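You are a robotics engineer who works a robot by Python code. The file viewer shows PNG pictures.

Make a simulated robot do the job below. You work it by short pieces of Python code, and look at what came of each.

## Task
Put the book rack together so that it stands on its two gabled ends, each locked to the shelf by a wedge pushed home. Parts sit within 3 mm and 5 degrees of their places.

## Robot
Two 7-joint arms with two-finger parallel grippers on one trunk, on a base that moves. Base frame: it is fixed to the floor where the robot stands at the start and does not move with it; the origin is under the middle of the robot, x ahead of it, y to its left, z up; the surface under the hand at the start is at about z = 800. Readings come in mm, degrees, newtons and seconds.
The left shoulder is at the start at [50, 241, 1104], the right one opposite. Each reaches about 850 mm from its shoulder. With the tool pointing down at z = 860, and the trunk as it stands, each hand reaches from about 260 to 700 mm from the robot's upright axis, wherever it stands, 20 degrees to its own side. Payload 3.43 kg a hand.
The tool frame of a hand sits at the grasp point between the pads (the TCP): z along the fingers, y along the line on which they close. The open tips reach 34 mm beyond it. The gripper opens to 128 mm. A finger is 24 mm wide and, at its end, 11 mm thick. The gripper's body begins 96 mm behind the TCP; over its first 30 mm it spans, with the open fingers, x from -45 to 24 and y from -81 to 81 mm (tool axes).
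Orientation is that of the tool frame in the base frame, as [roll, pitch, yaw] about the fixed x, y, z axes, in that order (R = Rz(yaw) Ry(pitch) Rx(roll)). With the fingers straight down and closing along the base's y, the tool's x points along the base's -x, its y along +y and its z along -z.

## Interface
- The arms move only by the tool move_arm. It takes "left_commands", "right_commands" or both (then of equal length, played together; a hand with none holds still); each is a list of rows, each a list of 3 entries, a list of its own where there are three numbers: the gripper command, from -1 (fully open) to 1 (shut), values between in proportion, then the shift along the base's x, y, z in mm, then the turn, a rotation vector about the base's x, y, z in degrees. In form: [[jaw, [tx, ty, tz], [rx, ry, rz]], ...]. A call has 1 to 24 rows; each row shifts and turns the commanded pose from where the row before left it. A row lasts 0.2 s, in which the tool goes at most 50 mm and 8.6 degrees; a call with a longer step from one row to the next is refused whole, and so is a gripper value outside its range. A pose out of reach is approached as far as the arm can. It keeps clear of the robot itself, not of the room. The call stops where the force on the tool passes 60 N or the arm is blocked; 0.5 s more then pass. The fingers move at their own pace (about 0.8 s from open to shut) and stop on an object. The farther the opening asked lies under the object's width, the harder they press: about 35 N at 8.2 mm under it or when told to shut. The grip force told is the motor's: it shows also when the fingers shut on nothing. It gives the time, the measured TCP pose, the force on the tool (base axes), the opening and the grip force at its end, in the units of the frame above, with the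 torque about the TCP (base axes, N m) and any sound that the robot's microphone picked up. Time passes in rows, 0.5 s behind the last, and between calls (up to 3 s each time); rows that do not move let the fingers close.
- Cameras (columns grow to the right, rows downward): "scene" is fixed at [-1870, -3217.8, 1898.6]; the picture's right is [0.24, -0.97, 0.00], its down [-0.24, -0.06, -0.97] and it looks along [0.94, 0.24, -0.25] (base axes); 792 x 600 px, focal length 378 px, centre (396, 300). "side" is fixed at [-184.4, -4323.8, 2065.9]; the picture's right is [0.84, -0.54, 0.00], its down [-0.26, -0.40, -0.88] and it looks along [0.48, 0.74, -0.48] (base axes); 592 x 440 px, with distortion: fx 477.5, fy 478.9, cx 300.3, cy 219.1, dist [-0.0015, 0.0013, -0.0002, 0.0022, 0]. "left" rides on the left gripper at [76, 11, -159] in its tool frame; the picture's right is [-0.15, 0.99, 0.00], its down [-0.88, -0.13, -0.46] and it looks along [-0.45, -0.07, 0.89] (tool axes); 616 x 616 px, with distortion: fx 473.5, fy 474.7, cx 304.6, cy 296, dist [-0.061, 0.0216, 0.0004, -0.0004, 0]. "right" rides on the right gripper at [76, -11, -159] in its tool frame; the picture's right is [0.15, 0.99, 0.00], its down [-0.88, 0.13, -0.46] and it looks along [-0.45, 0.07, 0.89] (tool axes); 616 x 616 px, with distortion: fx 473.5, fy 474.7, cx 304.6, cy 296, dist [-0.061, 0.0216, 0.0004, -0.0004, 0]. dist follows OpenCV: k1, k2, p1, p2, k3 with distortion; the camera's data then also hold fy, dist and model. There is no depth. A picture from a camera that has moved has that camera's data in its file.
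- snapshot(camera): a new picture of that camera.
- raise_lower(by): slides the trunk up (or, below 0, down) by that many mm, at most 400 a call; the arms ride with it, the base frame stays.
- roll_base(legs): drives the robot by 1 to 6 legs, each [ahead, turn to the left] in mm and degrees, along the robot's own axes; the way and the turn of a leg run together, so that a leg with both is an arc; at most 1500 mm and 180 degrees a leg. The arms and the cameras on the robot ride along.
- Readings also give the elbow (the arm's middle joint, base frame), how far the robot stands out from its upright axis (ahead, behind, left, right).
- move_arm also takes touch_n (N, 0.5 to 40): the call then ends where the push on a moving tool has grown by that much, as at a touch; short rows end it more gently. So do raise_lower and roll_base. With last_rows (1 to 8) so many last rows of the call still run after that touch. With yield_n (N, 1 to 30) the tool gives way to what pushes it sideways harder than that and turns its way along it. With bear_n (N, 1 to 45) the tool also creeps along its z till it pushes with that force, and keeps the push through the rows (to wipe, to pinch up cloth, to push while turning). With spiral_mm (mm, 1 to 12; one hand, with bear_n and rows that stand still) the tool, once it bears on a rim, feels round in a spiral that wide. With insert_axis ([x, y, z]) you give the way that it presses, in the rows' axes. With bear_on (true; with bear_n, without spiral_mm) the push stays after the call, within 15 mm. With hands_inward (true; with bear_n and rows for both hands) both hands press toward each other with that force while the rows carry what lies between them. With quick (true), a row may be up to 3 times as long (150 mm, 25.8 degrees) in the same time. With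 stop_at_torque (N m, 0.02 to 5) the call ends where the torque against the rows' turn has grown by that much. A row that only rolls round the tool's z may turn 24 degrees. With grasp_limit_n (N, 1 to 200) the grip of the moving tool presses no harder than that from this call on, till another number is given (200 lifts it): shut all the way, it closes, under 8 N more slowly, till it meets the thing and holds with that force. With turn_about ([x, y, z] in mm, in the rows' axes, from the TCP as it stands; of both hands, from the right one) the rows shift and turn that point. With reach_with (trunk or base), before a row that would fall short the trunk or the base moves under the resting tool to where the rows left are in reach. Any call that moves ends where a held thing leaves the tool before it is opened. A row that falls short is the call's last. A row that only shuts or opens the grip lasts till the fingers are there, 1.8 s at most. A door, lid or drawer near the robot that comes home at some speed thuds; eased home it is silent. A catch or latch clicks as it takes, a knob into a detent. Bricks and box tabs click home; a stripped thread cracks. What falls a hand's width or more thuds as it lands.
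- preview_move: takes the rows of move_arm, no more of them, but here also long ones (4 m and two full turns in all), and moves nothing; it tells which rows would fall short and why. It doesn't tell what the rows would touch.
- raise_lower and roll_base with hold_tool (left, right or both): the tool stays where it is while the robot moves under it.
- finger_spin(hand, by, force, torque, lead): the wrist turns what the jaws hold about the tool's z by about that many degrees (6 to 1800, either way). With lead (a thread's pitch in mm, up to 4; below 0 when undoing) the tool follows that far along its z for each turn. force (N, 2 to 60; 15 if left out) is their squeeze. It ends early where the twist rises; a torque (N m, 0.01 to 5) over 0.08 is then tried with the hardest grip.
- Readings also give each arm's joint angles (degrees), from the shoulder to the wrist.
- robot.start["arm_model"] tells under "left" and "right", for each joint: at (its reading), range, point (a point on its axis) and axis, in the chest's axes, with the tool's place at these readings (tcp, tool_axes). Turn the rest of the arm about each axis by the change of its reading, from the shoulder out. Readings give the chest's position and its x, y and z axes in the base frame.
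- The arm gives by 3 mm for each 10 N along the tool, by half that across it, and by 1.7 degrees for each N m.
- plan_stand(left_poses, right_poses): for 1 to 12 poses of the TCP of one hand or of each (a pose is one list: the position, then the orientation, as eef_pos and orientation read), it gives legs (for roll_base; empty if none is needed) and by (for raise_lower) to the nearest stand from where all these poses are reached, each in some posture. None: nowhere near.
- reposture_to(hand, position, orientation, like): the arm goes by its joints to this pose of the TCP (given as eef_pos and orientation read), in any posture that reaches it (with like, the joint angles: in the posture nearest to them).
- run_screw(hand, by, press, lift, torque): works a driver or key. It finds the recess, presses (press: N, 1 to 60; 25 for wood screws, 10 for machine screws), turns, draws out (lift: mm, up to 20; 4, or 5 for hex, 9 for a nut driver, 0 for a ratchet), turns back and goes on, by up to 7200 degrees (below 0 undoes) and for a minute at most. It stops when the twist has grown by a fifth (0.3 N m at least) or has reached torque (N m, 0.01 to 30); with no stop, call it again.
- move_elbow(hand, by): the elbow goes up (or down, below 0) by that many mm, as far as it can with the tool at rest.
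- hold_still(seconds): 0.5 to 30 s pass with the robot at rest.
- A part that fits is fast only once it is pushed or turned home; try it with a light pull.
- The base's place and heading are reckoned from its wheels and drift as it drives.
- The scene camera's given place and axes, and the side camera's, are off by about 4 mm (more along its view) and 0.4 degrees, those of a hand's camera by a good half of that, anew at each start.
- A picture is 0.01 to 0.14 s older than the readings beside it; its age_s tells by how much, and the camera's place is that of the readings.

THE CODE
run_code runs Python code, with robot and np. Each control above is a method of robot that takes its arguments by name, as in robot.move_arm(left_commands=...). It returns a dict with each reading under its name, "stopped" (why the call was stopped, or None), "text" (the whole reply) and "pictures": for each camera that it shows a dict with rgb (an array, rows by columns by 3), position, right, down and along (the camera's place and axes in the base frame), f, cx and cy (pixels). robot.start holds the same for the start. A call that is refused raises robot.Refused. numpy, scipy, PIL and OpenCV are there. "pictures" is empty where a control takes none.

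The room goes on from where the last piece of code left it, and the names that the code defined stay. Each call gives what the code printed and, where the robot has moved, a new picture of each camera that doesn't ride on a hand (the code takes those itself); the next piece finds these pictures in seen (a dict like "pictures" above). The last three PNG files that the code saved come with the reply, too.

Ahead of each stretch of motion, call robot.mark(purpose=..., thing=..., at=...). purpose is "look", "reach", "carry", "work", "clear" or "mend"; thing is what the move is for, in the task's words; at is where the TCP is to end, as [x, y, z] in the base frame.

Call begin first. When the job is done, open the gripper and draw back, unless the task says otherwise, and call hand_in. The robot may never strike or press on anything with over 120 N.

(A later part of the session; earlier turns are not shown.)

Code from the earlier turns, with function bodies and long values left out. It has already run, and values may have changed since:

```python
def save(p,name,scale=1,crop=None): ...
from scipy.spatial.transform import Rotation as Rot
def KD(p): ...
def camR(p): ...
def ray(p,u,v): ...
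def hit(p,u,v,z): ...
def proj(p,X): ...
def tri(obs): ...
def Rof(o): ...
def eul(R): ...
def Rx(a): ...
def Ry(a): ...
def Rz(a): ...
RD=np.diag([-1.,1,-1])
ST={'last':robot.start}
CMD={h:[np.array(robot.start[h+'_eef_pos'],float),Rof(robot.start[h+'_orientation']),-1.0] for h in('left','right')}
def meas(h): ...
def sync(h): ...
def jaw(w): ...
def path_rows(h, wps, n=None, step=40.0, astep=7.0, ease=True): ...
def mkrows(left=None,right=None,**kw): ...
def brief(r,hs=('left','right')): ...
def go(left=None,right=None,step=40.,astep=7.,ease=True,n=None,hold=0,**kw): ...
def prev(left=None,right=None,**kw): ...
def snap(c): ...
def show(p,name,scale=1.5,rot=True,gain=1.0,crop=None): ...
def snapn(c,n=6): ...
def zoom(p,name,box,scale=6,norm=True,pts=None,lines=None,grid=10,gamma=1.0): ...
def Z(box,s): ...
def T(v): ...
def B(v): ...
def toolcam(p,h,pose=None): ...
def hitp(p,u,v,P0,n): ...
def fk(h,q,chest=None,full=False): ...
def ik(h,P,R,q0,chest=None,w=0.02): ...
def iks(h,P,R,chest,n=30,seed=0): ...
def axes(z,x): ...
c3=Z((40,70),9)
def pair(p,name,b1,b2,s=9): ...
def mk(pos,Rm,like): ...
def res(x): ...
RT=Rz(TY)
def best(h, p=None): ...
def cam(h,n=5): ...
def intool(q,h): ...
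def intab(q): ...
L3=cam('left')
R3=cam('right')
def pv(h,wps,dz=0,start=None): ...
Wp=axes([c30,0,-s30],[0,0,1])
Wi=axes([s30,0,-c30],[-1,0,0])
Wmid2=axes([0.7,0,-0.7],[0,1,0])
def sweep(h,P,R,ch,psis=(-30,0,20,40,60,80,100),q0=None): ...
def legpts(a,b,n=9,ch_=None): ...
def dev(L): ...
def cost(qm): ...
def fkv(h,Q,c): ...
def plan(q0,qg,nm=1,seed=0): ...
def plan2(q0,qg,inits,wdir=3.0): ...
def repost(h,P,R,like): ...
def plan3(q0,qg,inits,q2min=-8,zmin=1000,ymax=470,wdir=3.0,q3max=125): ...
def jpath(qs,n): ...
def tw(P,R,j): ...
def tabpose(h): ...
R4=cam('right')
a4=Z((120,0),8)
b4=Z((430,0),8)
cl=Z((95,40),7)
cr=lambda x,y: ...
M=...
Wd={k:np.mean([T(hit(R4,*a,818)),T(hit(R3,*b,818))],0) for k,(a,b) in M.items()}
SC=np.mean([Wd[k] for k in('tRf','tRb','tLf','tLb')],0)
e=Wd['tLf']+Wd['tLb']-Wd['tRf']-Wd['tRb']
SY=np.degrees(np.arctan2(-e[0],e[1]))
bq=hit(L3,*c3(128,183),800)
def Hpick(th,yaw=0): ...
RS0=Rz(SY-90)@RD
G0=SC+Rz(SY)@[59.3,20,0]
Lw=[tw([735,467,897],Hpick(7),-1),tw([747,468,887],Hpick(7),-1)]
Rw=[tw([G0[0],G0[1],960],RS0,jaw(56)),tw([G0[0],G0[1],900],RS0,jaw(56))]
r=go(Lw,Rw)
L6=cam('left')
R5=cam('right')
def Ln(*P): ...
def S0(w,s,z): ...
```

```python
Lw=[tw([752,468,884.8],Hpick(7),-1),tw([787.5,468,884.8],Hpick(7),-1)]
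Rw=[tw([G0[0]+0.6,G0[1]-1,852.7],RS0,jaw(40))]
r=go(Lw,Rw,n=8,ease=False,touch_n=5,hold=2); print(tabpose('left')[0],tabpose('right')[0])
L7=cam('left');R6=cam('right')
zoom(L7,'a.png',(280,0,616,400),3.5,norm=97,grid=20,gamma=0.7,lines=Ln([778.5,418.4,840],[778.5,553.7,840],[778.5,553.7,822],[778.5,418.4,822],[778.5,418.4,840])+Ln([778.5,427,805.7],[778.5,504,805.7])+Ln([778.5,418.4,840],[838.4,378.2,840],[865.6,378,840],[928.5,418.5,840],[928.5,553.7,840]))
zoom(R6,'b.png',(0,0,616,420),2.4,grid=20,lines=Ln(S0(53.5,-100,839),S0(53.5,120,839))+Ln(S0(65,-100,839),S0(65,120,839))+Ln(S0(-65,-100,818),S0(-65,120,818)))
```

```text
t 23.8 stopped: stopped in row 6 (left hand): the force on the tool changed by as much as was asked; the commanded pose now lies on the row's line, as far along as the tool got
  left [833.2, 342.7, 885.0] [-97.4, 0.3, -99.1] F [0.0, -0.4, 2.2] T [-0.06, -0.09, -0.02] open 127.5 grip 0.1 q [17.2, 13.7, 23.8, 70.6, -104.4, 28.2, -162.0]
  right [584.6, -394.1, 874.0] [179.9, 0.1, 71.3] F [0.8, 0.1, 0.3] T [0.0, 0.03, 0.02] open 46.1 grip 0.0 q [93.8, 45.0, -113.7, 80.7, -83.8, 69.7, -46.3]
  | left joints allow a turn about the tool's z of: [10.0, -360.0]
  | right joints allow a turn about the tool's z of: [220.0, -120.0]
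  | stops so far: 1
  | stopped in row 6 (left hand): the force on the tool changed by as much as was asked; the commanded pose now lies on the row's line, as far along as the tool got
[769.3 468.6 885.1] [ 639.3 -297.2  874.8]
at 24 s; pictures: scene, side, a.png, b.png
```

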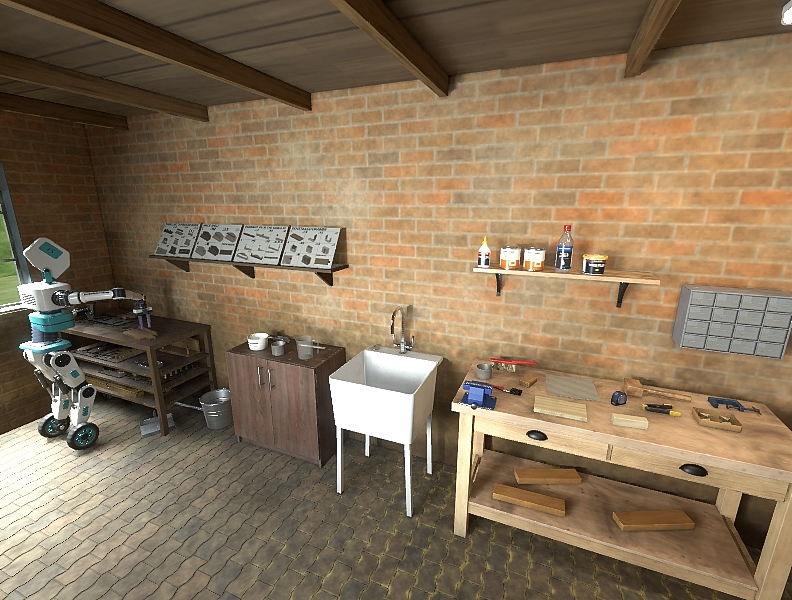

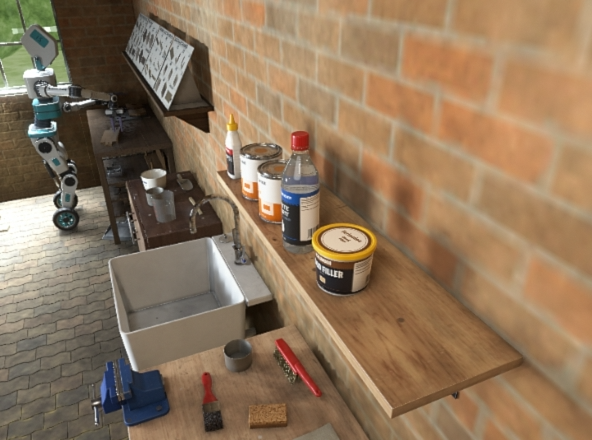

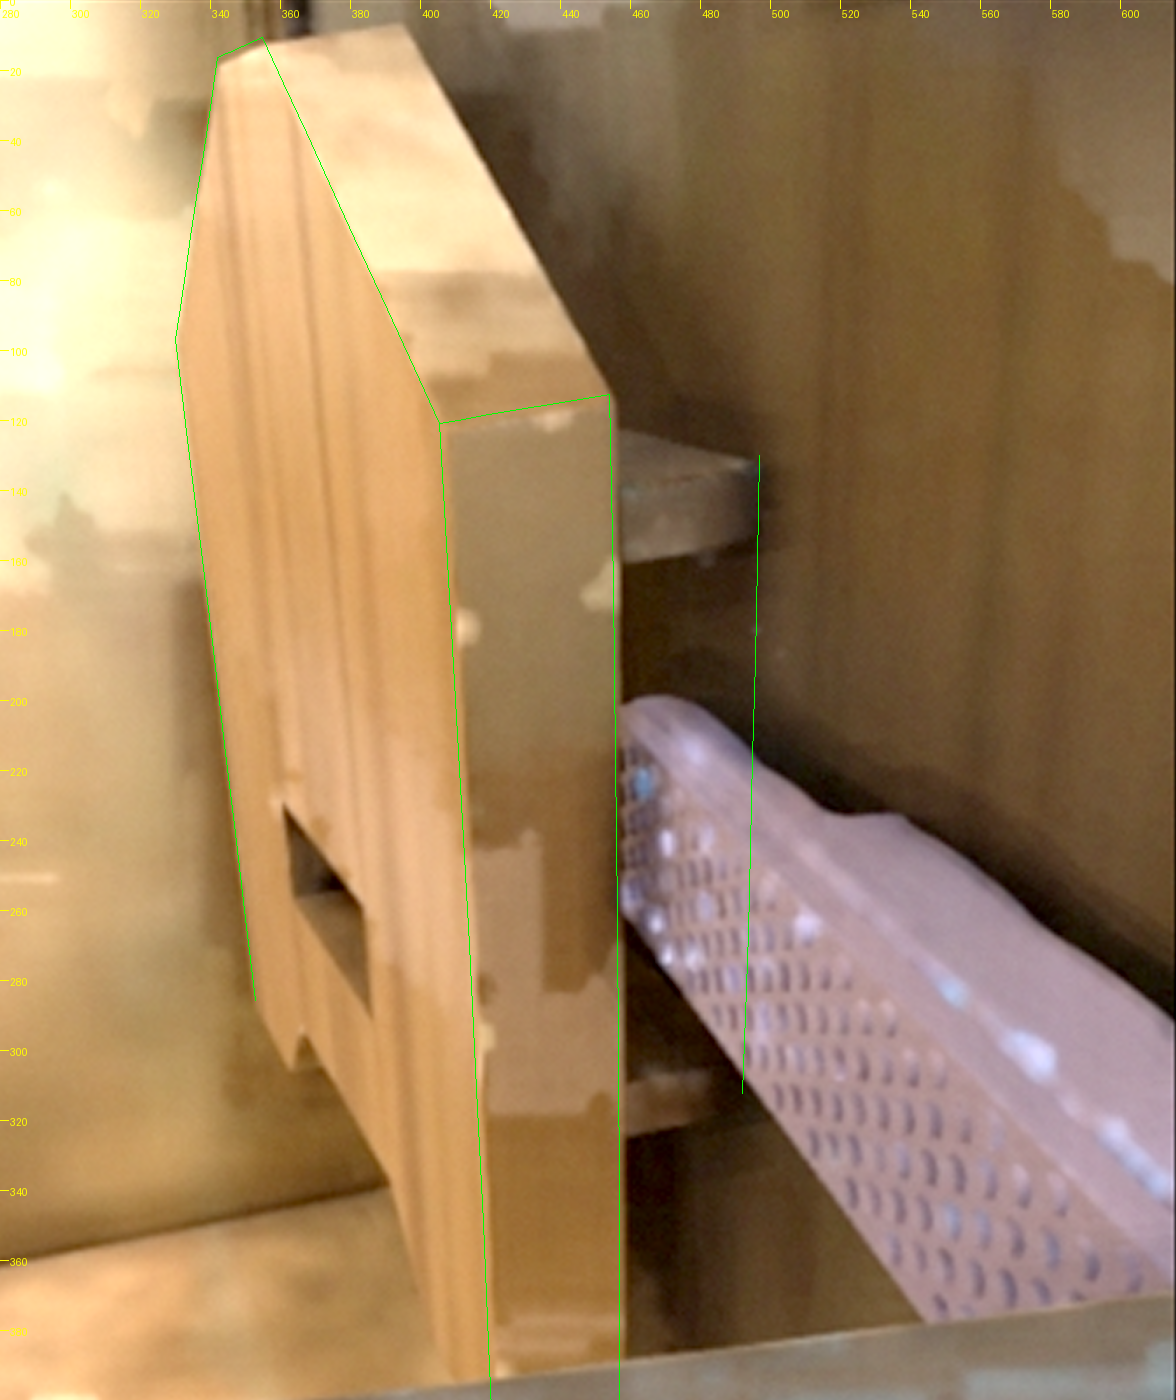

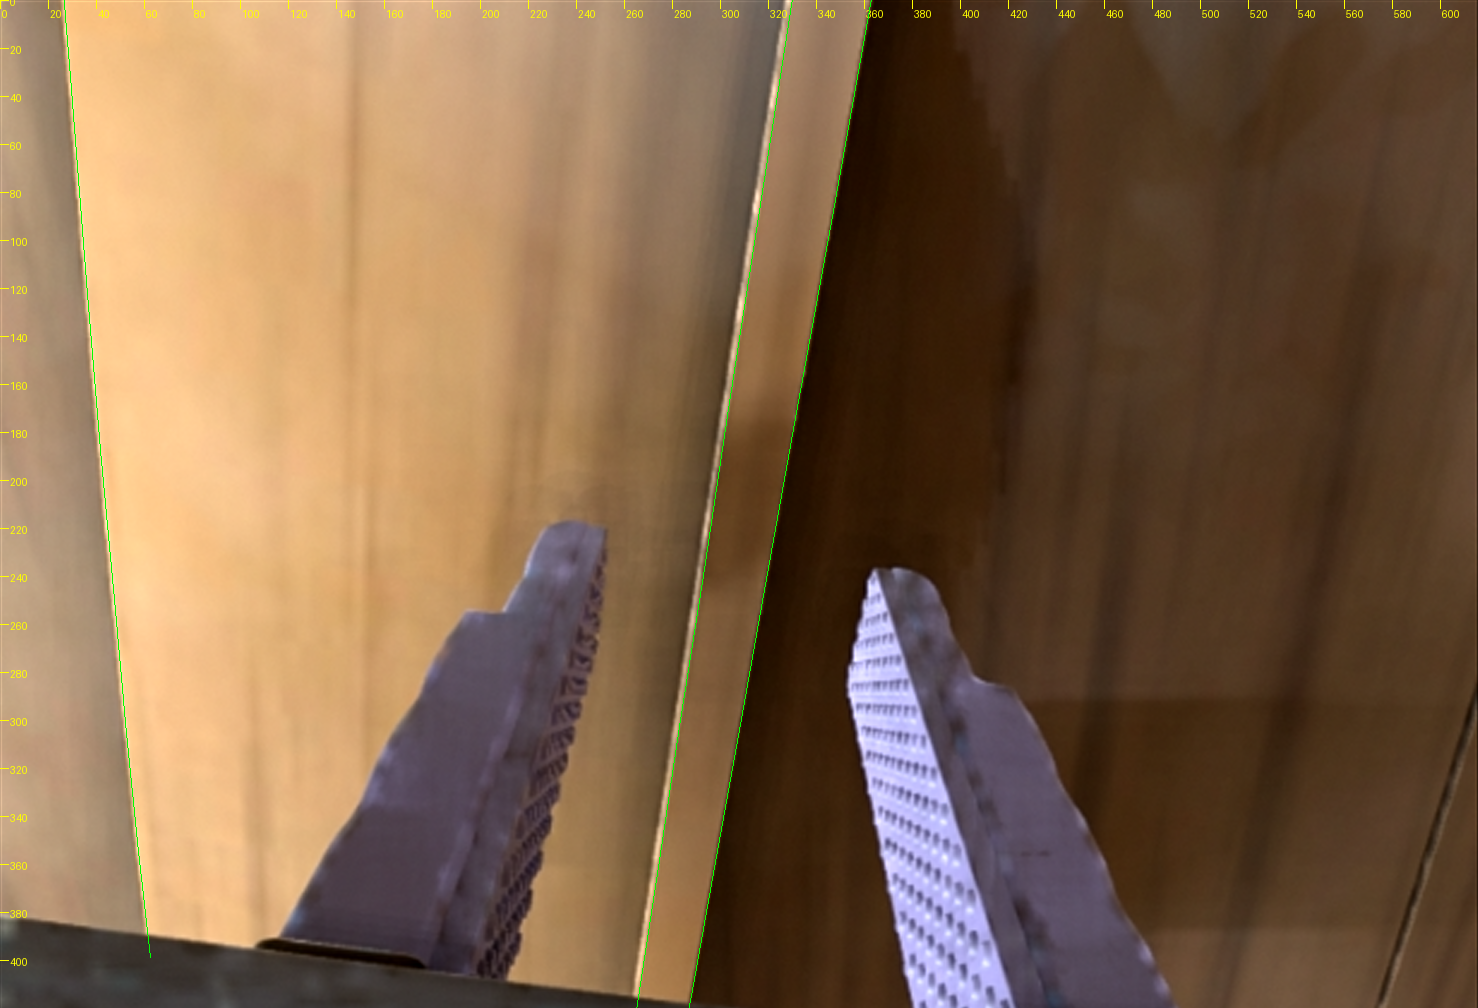

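```python
def rel(h,d=(0,0,0),R=None,j=None,base=None):
    p,R0,j0=base if base else CMD[h]
    return (p+B(d),(RT@R@RT.T@R0) if R is not None else R0,j0 if j is None else j)
for h in('left','right'):
    CMD[h][0],CMD[h][1]=best(h)
Lw=[rel('left',[1,0,0.7]),rel('left',[17,0,0.7])]
Rw=[rel('right',[0,0,-20.3],j=jaw(36))]
r=go(Lw,Rw,n=5,ease=False,touch_n=7,hold=2); print(tabpose('left')[0],tabpose('right')[0])
L7=cam('left');R6=cam('right')
zoom(L7,'a.png',(280,0,616,400),3.5,norm=97,grid=20,gamma=0.7,lines=Ln([778.5,418.4,840],[778.5,553.7,840],[778.5,553.7,822],[778.5,418.4,822],[778.5,418.4,840])+Ln([778.5,427,805.7],[778.5,504,805.7])+Ln([778.5,418.4,840],[838.4,378.2,840],[865.6,378,840],[928.5,418.5,840],[928.5,553.7,840]))
zoom(R6,'b.png',(0,0,616,420),2.4,grid=20,lines=Ln(S0(53.5,-100,839),S0(53.5,120,839))+Ln(S0(65,-100,839),S0(65,120,839))+Ln(S0(-65,-100,818),S0(-65,120,818)))
```

```text
t 25.3 stopped: None
  left [849.4, 339.8, 885.3] [-97.5, 0.3, -99.1] F [-0.9, 0.5, 0.3] T [0.03, 0.05, -0.01] open 128.3 grip 0.1 q [20.6, 14.3, 22.8, 66.2, -103.4, 27.6, -164.0]
  right [583.9, -392.7, 855.6] [179.9, 0.0, 71.4] F [0.3, 0.3, -1.2] T [-0.02, 0.0, 0.01] open 35.9 grip 0.1 q [91.5, 44.3, -114.0, 79.6, -84.6, 67.7, -46.3]
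  | left joints allow a turn about the tool's z of: [10.0, -360.0]
  | right joints allow a turn about the tool's z of: [220.0, -120.0]
  | stops so far: 1
[785.9 468.9 885.7] [ 638.2 -296.3  855.7]
at 25 s; pictures: scene, side, a.png, b.png
```

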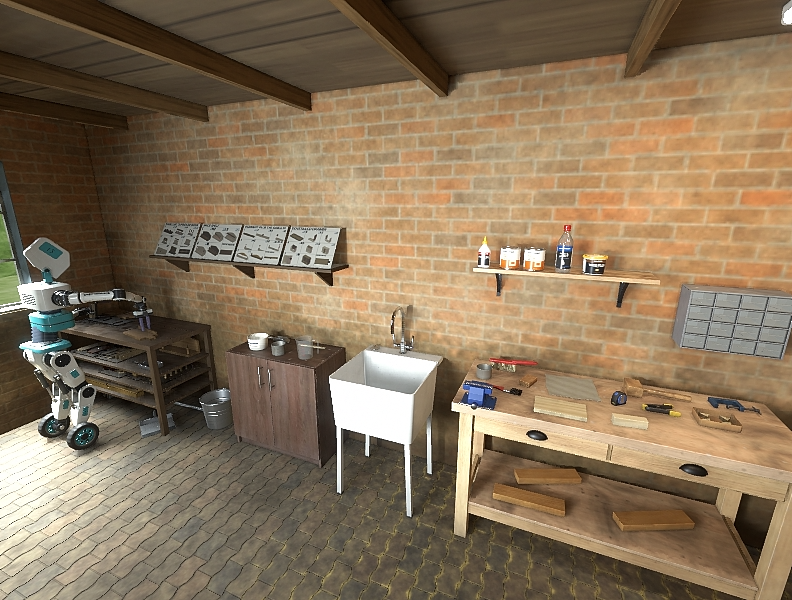

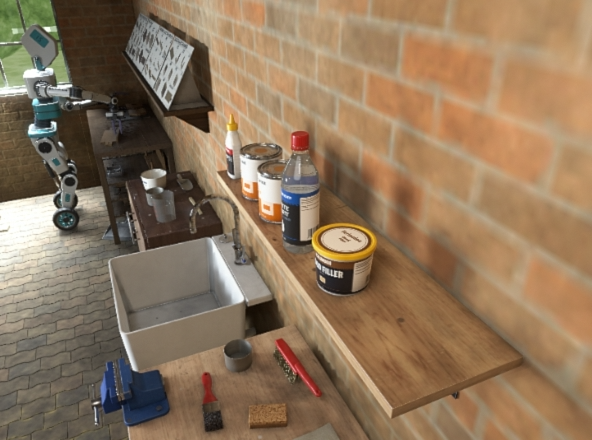

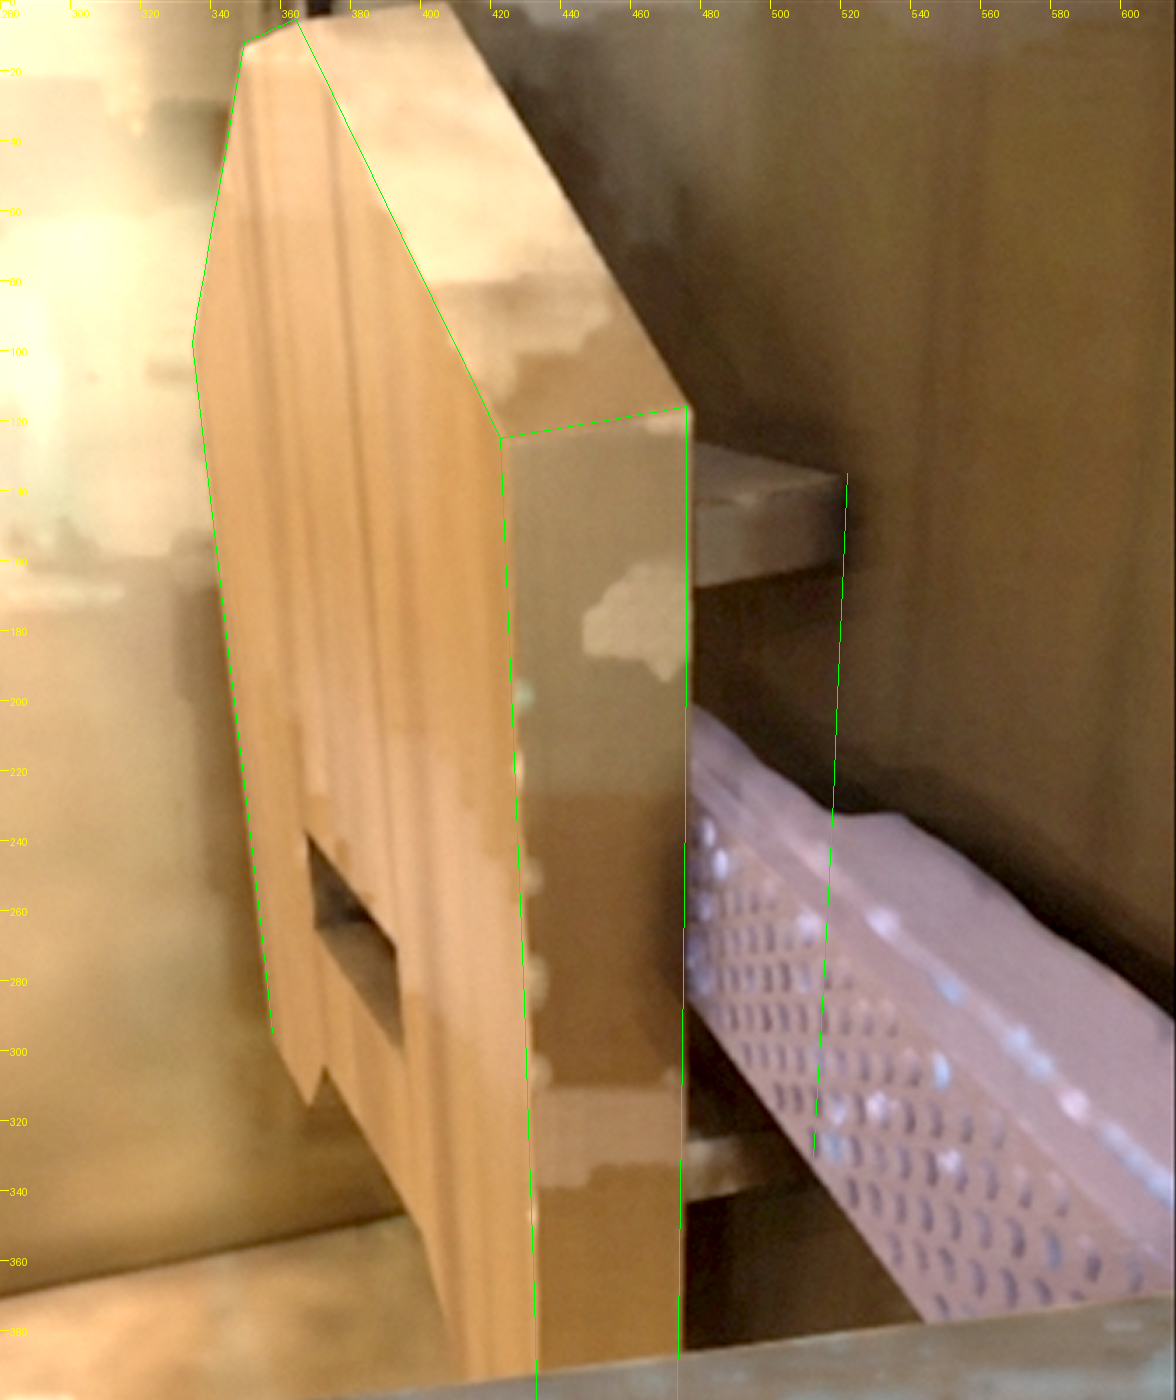

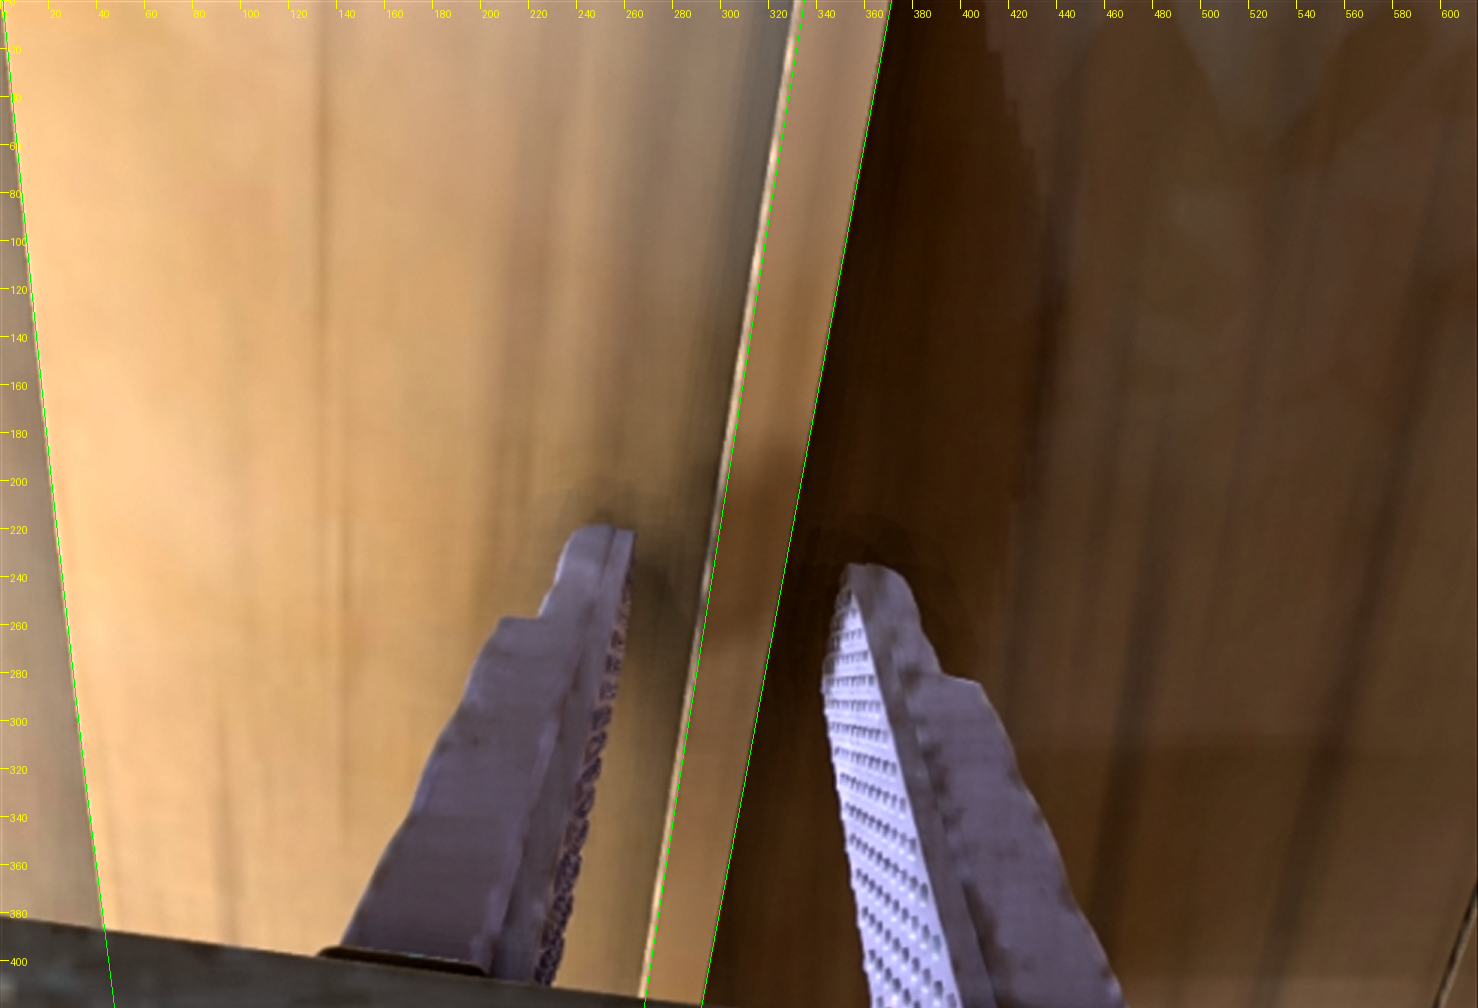

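```python
def forkrows(yaw=0,depth=33.5):
    # relative poses (table axes) of the TCP while the jaws shut and the board tips up on its far edge
    def pose(f):
        ph=np.radians(18.5*f); th=np.radians(7+10.5*f); w=128-110*f
        N=np.array([-150*np.cos(ph),0,150*np.sin(ph)]); z=np.array([np.cos(th),0,-np.sin(th)]); y=np.array([-np.sin(th),0,-np.cos(th)])
        return N-(34-depth)*z-w/2*y,np.degrees(th)
    rows=[];P0,t0=pose(0)
    for k in range(1,13):
        w=max(128-11*k,0) if k<10 else 0
        f=np.clip((k-2)/10,0,1); P,t=pose(f)
        rows.append([jaw(w),[float(x) for x in B(Rz(yaw)@(P-P0))],[float(x) for x in B(Rz(yaw)@[0,t-t0,0])]]); P0,t0=P,t
    return rows
def apply_rows(h,rows):
    for j,d,w in rows:
        CMD[h][0]=CMD[h][0]+d; CMD[h][1]=Rot.from_rotvec(np.radians(w)).as_matrix()@CMD[h][1]; CMD[h][2]=j
def raw(left=None,right=None,**kw):
    a={h+'_commands':v for h,v in(('left',left),('right',right)) if v}
    r=robot.move_arm(**a,**kw); ST['last']=r
    for h,v in(('left',left),('right',right)):
        if v:
            apply_rows(h,v)
            if r['stopped']: CMD[h][0],CMD[h][1]=best(h)
    brief(r,tuple(h for h,v in(('left',left),('right',right)) if v)); return r
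Z3=[0,0,0]
lr=forkrows()+[[1,Z3,Z3]]*2
print(np.array([[x[0]]+x[1]+x[2] for x in lr]))
rr=[[CMD['right'][2],[0,0,-1.4],Z3]]+[[CMD['right'][2],Z3,Z3]]*2+[[1,Z3,Z3]]*11
robot.mark(purpose='reach',thing='grip the first gabled end and the shelf',at=[float(x) for x in B([788,469,878])])
r=raw(lr,rr); print(tabpose('left')[0],tabpose('right')[0])
L8=cam('left');R7=cam('right')
zoom(L8,'a.png',(0,0,616,420),2.4,norm=97,grid=20,gamma=0.8)
zoom(R7,'b.png',(0,0,616,420),2.4,grid=20,lines=Ln(S0(53.5,-100,839),S0(53.5,120,839))+Ln(S0(65,-100,839),S0(65,120,839))+Ln(S0(-65,-100,818),S0(-65,120,818)))
```

```text
[[-0.8  0.   0.   0.   0.   0.   0. ]
 [-0.7  0.   0.   0.   0.   0.   0. ]
 [-0.5  0.5 -0.1 -0.7  0.2  1.   0. ]
 [-0.3  0.4 -0.1 -0.7  0.2  1.   0. ]
 [-0.1  0.4 -0.1 -0.7  0.2  1.   0. ]
 [ 0.   0.3 -0.1 -0.7  0.2  1.   0. ]
 [ 0.2  0.3 -0.  -0.7  0.2  1.   0. ]
 [ 0.4  0.2 -0.  -0.7  0.2  1.   0. ]
 [ 0.5  0.2 -0.  -0.7  0.2  1.   0. ]
 [ 1.   0.2 -0.  -0.7  0.2  1.   0. ]
 [ 1.   0.1 -0.  -0.7  0.2  1.   0. ]
 [ 1.   0.1 -0.  -0.7  0.2  1.   0. ]
 [ 1.   0.   0.   0.   0.   0.   0. ]
 [ 1.   0.   0.   0.   0.   0.   0. ]]
t 29.2 stopped: None
  left [852.6, 339.2, 878.6] [-108.3, 0.0, -99.1] F [0.1, -0.1, 0.3] T [0.02, 0.21, -0.01] open 17.7 grip 35.4 q [22.5, 15.9, 20.6, 69.7, -129.9, 34.5, -136.9]
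  right [585.5, -393.8, 852.2] [180.0, 0.1, 71.3] F [-1.3, 0.2, 0.4] T [0.01, 0.05, -0.03] open 11.8 grip 34.9 q [91.3, 44.3, -114.0, 79.3, -84.6, 67.6, -46.5]
  | left joints allow a turn about the tool's z of: [120.0, -360.0]
  | right joints allow a turn about the tool's z of: [220.0, -120.0]
  | stops so far: 1
[789.  468.8 878.8] [ 639.3 -297.4  853.2]
at 29 s; pictures: scene, side, a.png, b.png
```

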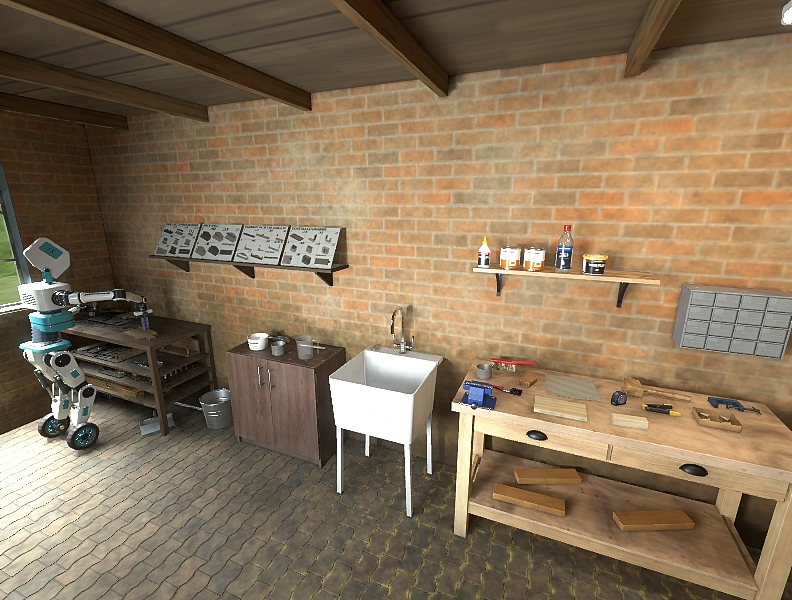

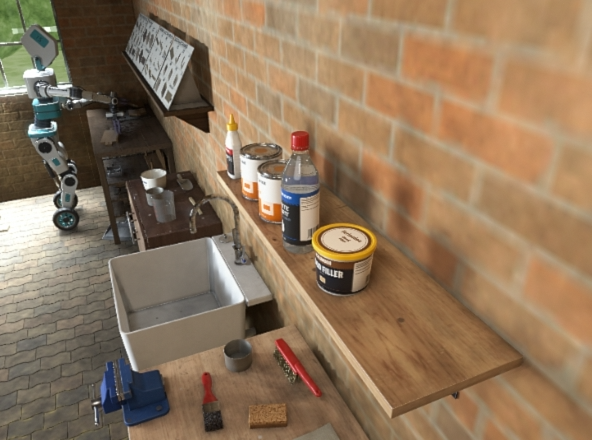

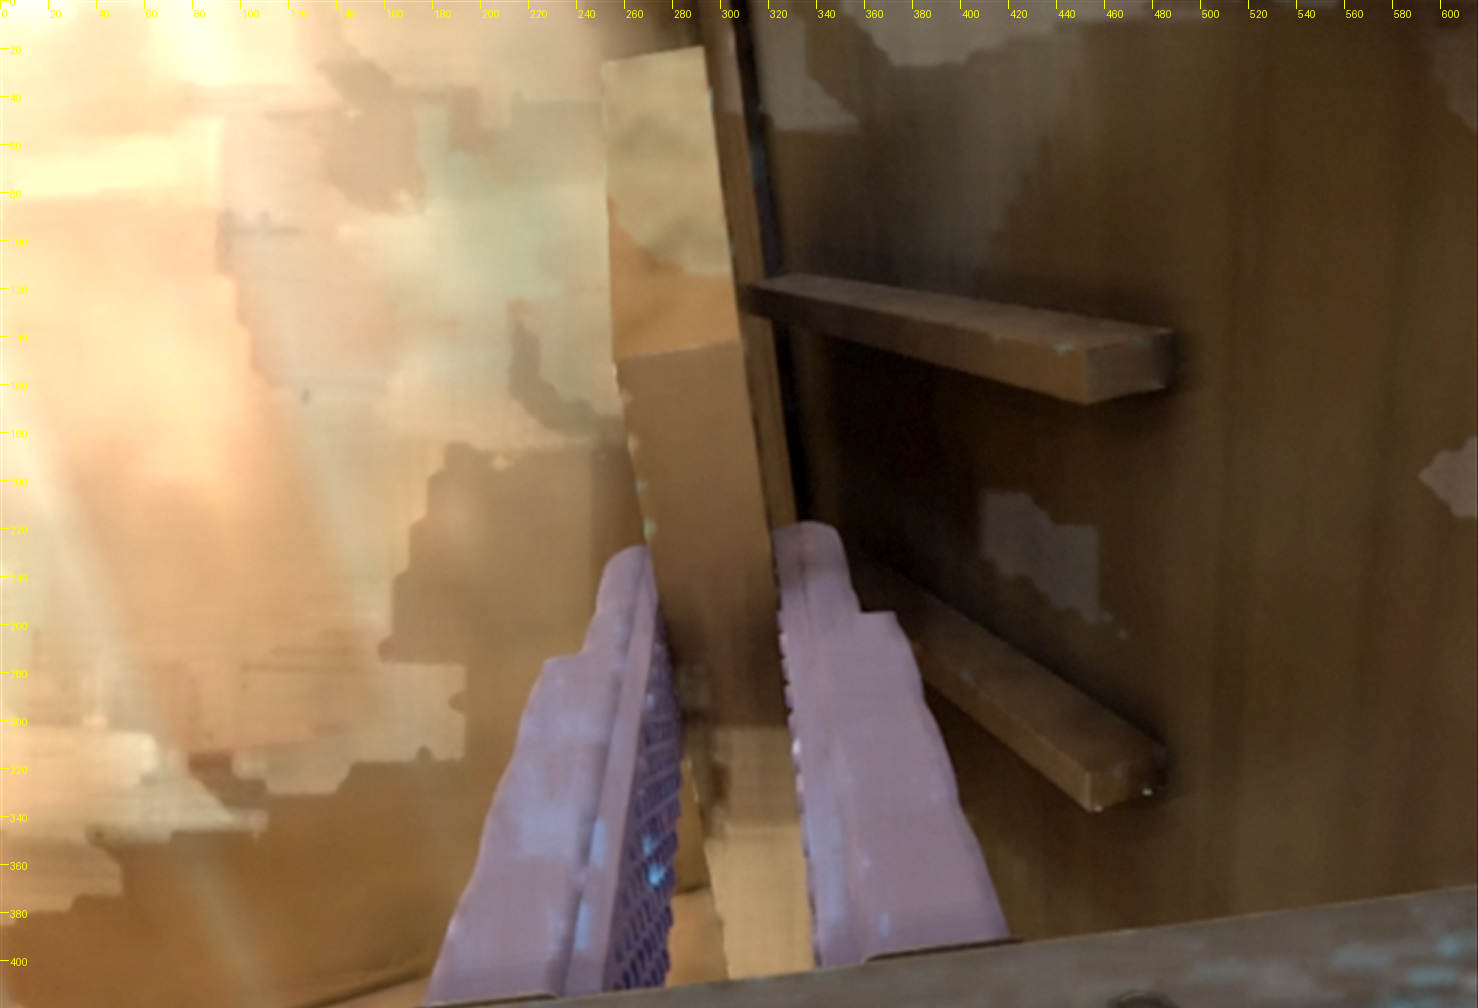

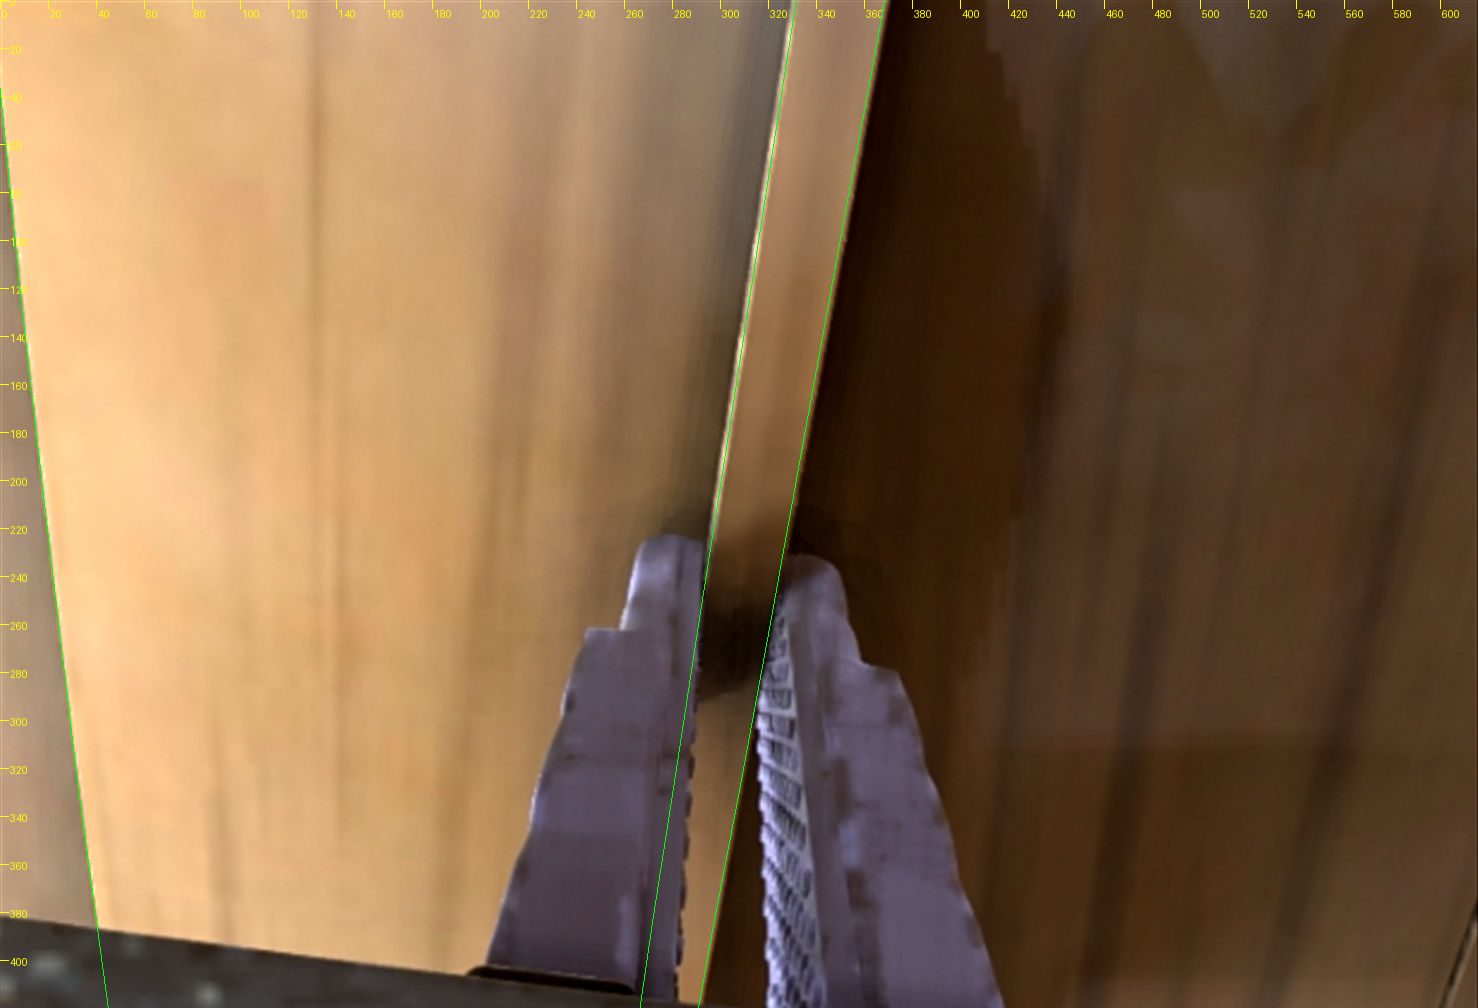

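```python
AY=-25.; AC=np.array([625,-150,0.])
def A(w,s,z): return AC+Rz(AY)@[w,s,z]
RA=Rz(AY)
Hu=axes([1,0,0],[0,0,1])
def slerp(Ra,Rb,f): return Rot.from_rotvec(f*Rot.from_matrix(Rb@Ra.T).as_rotvec()).as_matrix()@Ra
Pn,Rn=tabpose('left')
Lt_=[(Pn+[-8,0,40],Hpick(12)),([745,400,960],slerp(Hpick(0),RA@Hu,0.25)),([690,220,960],slerp(Hpick(0),RA@Hu,0.8)),(A(-74.5,262,925),RA@Hu)]
pv('left',Lt_+[(A(-74.5,225,891),RA@Hu),(A(-74.5,159,891),RA@Hu),(A(-74.5,159,885),RA@Hu),(A(-130,159,900),RA@Hu),([610,260,950],Wp),([660,370,830],Wp),([650,300,950],Wp),([640,180,980],Wmid2),(A(-15,190,955),RA@Rx(-10)@Wi)])
RSa=Rz(AY-90)@RD
Pr,Rr=tabpose('right')
pv('right',[(Pr+[0,0,30],Rr),(A(59.3,20,905),RSa),(A(30,10,905),Rz(AY-150)@RD),(A(-30,-10,905),Rz(AY-210)@RD),(A(-59.3,-20,905),Rz(AY-270)@RD)])
```

```text
left hand would fall short: row 6, 7, 8, 9, 10, 11, 12, 13 (row 6: the arm would meet the robot's body; short by 22.0 mm and 0.0 degrees; another posture of the arm reaches the last pose; with reach_with the robot looks for a place from which the rows are in reach)
every row is in reach
at 29 s; pictures: scene, side
```

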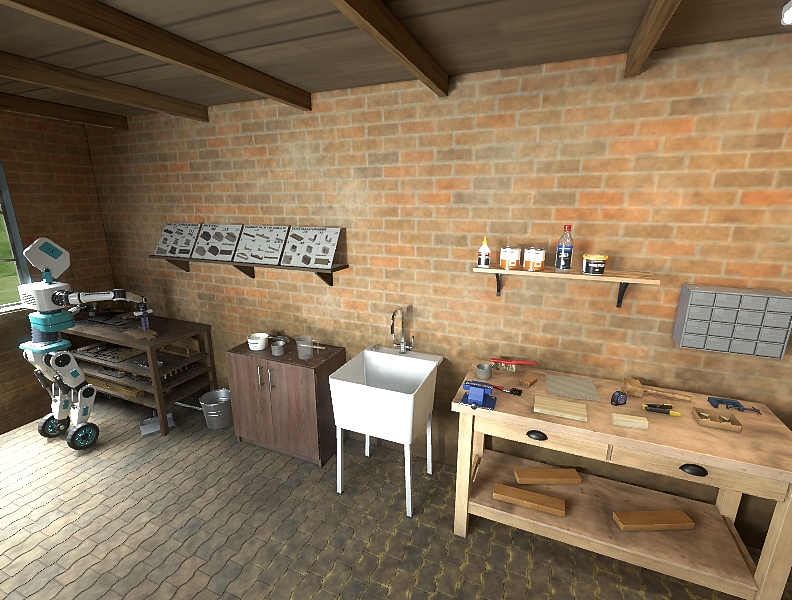

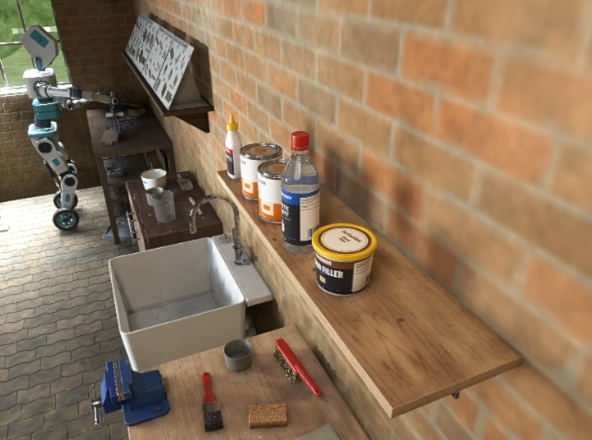

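```python
import io,contextlib
def pvq(h,w):
    with contextlib.redirect_stdout(io.StringIO()): r=pv(h,w)
    return r['text'][:150]
for ac,ay in[((650,-150),-25),((670,-150),-25),((650,-130),-32),((675,-150),-15),((690,-150),-20)]:
  for zc,thc in[(960,0),(940,5),(990,-10)]:
    AY=ay;AC=np.array([*ac,0.]);RA=Rz(AY)
    Lt_=[(Pn+[-8,0,40],Hpick(12)),([750,400,zc],slerp(Hpick(thc),RA@Hu,0.25)),([710,220,zc],slerp(Hpick(thc),RA@Hu,0.8)),(A(-74.5,262,925),RA@Hu)]
    print(ac,ay,zc,pvq('left',Lt_+[(A(-74.5,225,891),RA@Hu),(A(-74.5,159,891),RA@Hu),(A(-74.5,159,885),RA@Hu),(A(-130,159,900),RA@Hu),([610,260,950],Wp),([660,370,830],Wp),([650,300,950],Wp),([640,180,980],Wmid2),(A(-15,190,955),RA@Rx(-10)@Wi)]))
  print('  right',pvq('right',[(Pr+[0,0,30],Rr),(A(59.3,20,905),Rz(AY-90)@RD),(A(30,10,905),Rz(AY-150)@RD),(A(-30,-10,905),Rz(AY-210)@RD),(A(-59.3,-20,905),Rz(AY-270)@RD)]))
```

```text
(650, -150) -25 960 left hand would fall short: row 6, 7, 8, 9, 10, 11, 12, 13 (row 6: the arm would meet the robot's body; short by 11.0 mm and 0.0 degrees; another post
(650, -150) -25 940 left hand would fall short: row 6, 7, 8, 9, 10, 11, 12, 13 (row 6: the arm would meet the robot's body; short by 11.0 mm and 0.0 degrees; another post
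(650, -150) -25 990 left hand would fall short: row 6, 7, 8, 9, 10, 11, 12, 13 (row 6: the arm would meet the robot's body; short by 11.0 mm and 0.0 degrees; another post
  right every row is in reach
(670, -150) -25 960 left hand would fall short: row 9, 10, 11, 12, 13 (row 9: the arm would meet the robot's body; short by 214.0 mm and 38.0 degrees; another posture of 
(670, -150) -25 940 left hand would fall short: row 9, 10, 11, 12, 13 (row 9: the arm would meet the robot's body; short by 215.0 mm and 39.0 degrees; another posture of 
(670, -150) -25 990 left hand would fall short: row 6, 9, 10, 11, 12, 13 (row 6: the arm would meet the robot's body; short by 11.0 mm and 0.0 degrees; another posture of
  right every row is in reach
(650, -130) -32 960 every row is in reach
(650, -130) -32 940 every row is in reach
(650, -130) -32 990 every row is in reach
  right every row is in reach
(675, -150) -15 960 left hand would fall short: row 4, 5, 6, 7, 8, 9, 10, 11, 12, 13 (row 4: the arm would meet the robot's body; short by 9.0 mm and 2.0 degrees; another
(675, -150) -15 940 left hand would fall short: row 5, 6, 7, 8, 9, 10, 11, 12, 13 (row 5: the arm would meet the robot's body; short by 49.0 mm and 0.0 degrees; another p
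(675, -150) -15 990 left hand would fall short: row 4, 5, 6, 7, 8, 9, 10, 11, 12, 13 (row 4: the arm would meet the robot's body; short by 10.0 mm and 2.0 degrees; anothe
  right every row is in reach
(690, -150) -20 960 left hand would fall short: row 6, 7, 8, 9, 10, 11, 12, 13 (row 6: the arm would meet the robot's body; short by 44.0 mm and 0.0 degrees; another post
(690, -150) -20 940 left hand would fall short: row 6, 7, 8, 9, 10, 11, 12, 13 (row 6: the arm would meet the robot's body; short by 44.0 mm and 0.0 degrees; another post
(690, -150) -20 990 left hand would fall short: row 6, 7, 8, 9, 10, 11, 12, 13 (row 6: the arm would meet the robot's body; short by 44.0 mm and 0.0 degrees; another post
  right every row is in reach
at 29 s; pictures: scene, side
```

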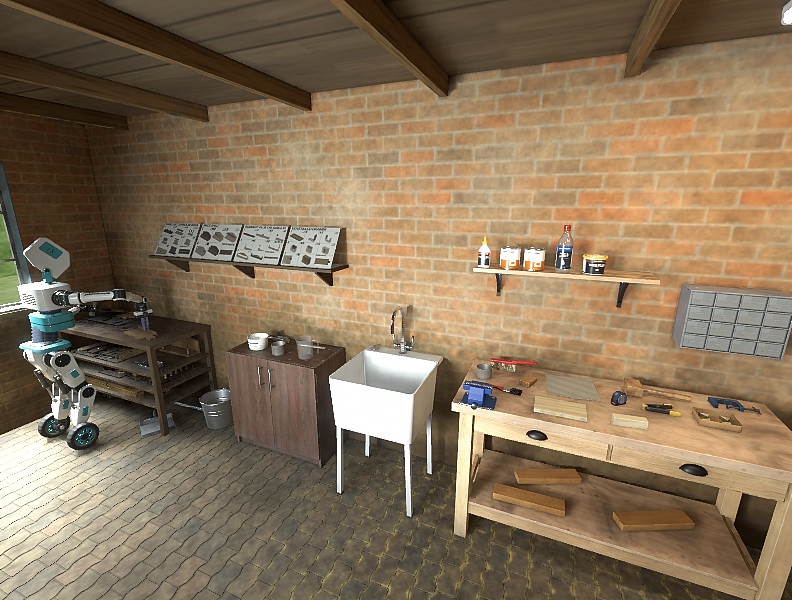

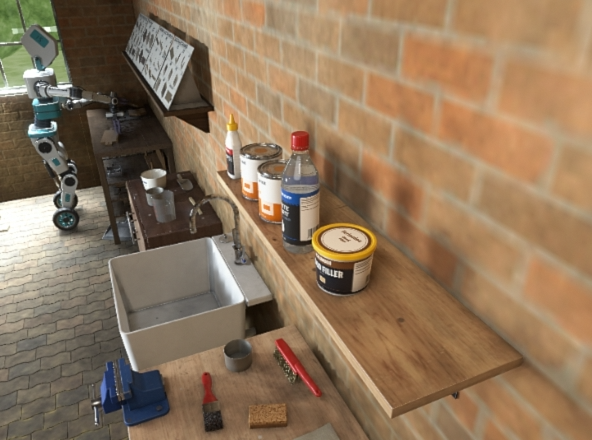

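```python
AY=-33.;AC=np.array([648,-138,0.]);RA=Rz(AY)
Lt_=[(Pn+[-8,0,40],Hpick(12)),([750,400,955],slerp(Hpick(0),RA@Hu,0.25)),([720,220,955],slerp(Hpick(0),RA@Hu,0.8)),(A(-74.5,262,920),RA@Hu)]
print(pvq('left',Lt_+[(A(-74.5,225,897),RA@Hu),(A(-74.5,159,897),RA@Hu),(A(-74.5,159,885),RA@Hu),(A(-130,159,900),RA@Hu),([610,260,950],Wp),([660,370,830],Wp),([650,300,950],Wp),([640,180,980],Wmid2),(A(-15,190,955),RA@Rx(-10)@Wi)]))
RSa=Rz(AY-90)@RD
for h in('left','right'): CMD[h][0],CMD[h][1]=best(h)
Lw=[tw(P,R,1) for P,R in Lt_]
Rw=[tw(Pr+[0,0,35],Rr,1),tw(A(59.3,20,911),RSa,1)]
robot.mark(purpose='carry',thing='first gabled end to the tenon of the shelf',at=[float(x) for x in Lw[-1][0]])
r=go(Lw,Rw,step=32,astep=6.5,hold=2); print(T(r['left_elbow']),tabpose('left')[0],tabpose('right')[0])
L9=cam('left');R8=cam('right')
zoom(L9,'a.png',(0,0,616,420),2.4,norm=99,grid=20,gamma=0.8)
zoom(R8,'b.png',(0,0,616,420),2.4,grid=20)
```

```text
every row is in reach
t 34.8 stopped: None
  left [739.4, 6.3, 922.1] [177.8, -89.7, -39.9] F [-0.5, -0.5, -2.9] T [0.15, 0.19, 0.02] open 17.7 grip 34.5 q [9.2, -3.0, 3.1, 88.6, -104.1, 36.8, -77.0]
  right [677.7, -263.3, 909.8] [-179.9, -0.2, 47.8] F [-0.3, -0.1, -6.3] T [-0.14, -0.32, 0.03] open 11.8 grip 35.0 q [92.4, 18.6, -108.2, 56.7, -78.2, 76.5, -20.4]
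  | left joints allow a turn about the tool's z of: [100.0, -10.0]
  | right joints allow a turn about the tool's z of: [200.0, -150.0]
  | stops so far: 1
[231.6 231.9 903.6] [728.9 121.6 921.3] [ 710.3 -153.9  909.7]
at 35 s; pictures: scene, side, a.png, b.png
```

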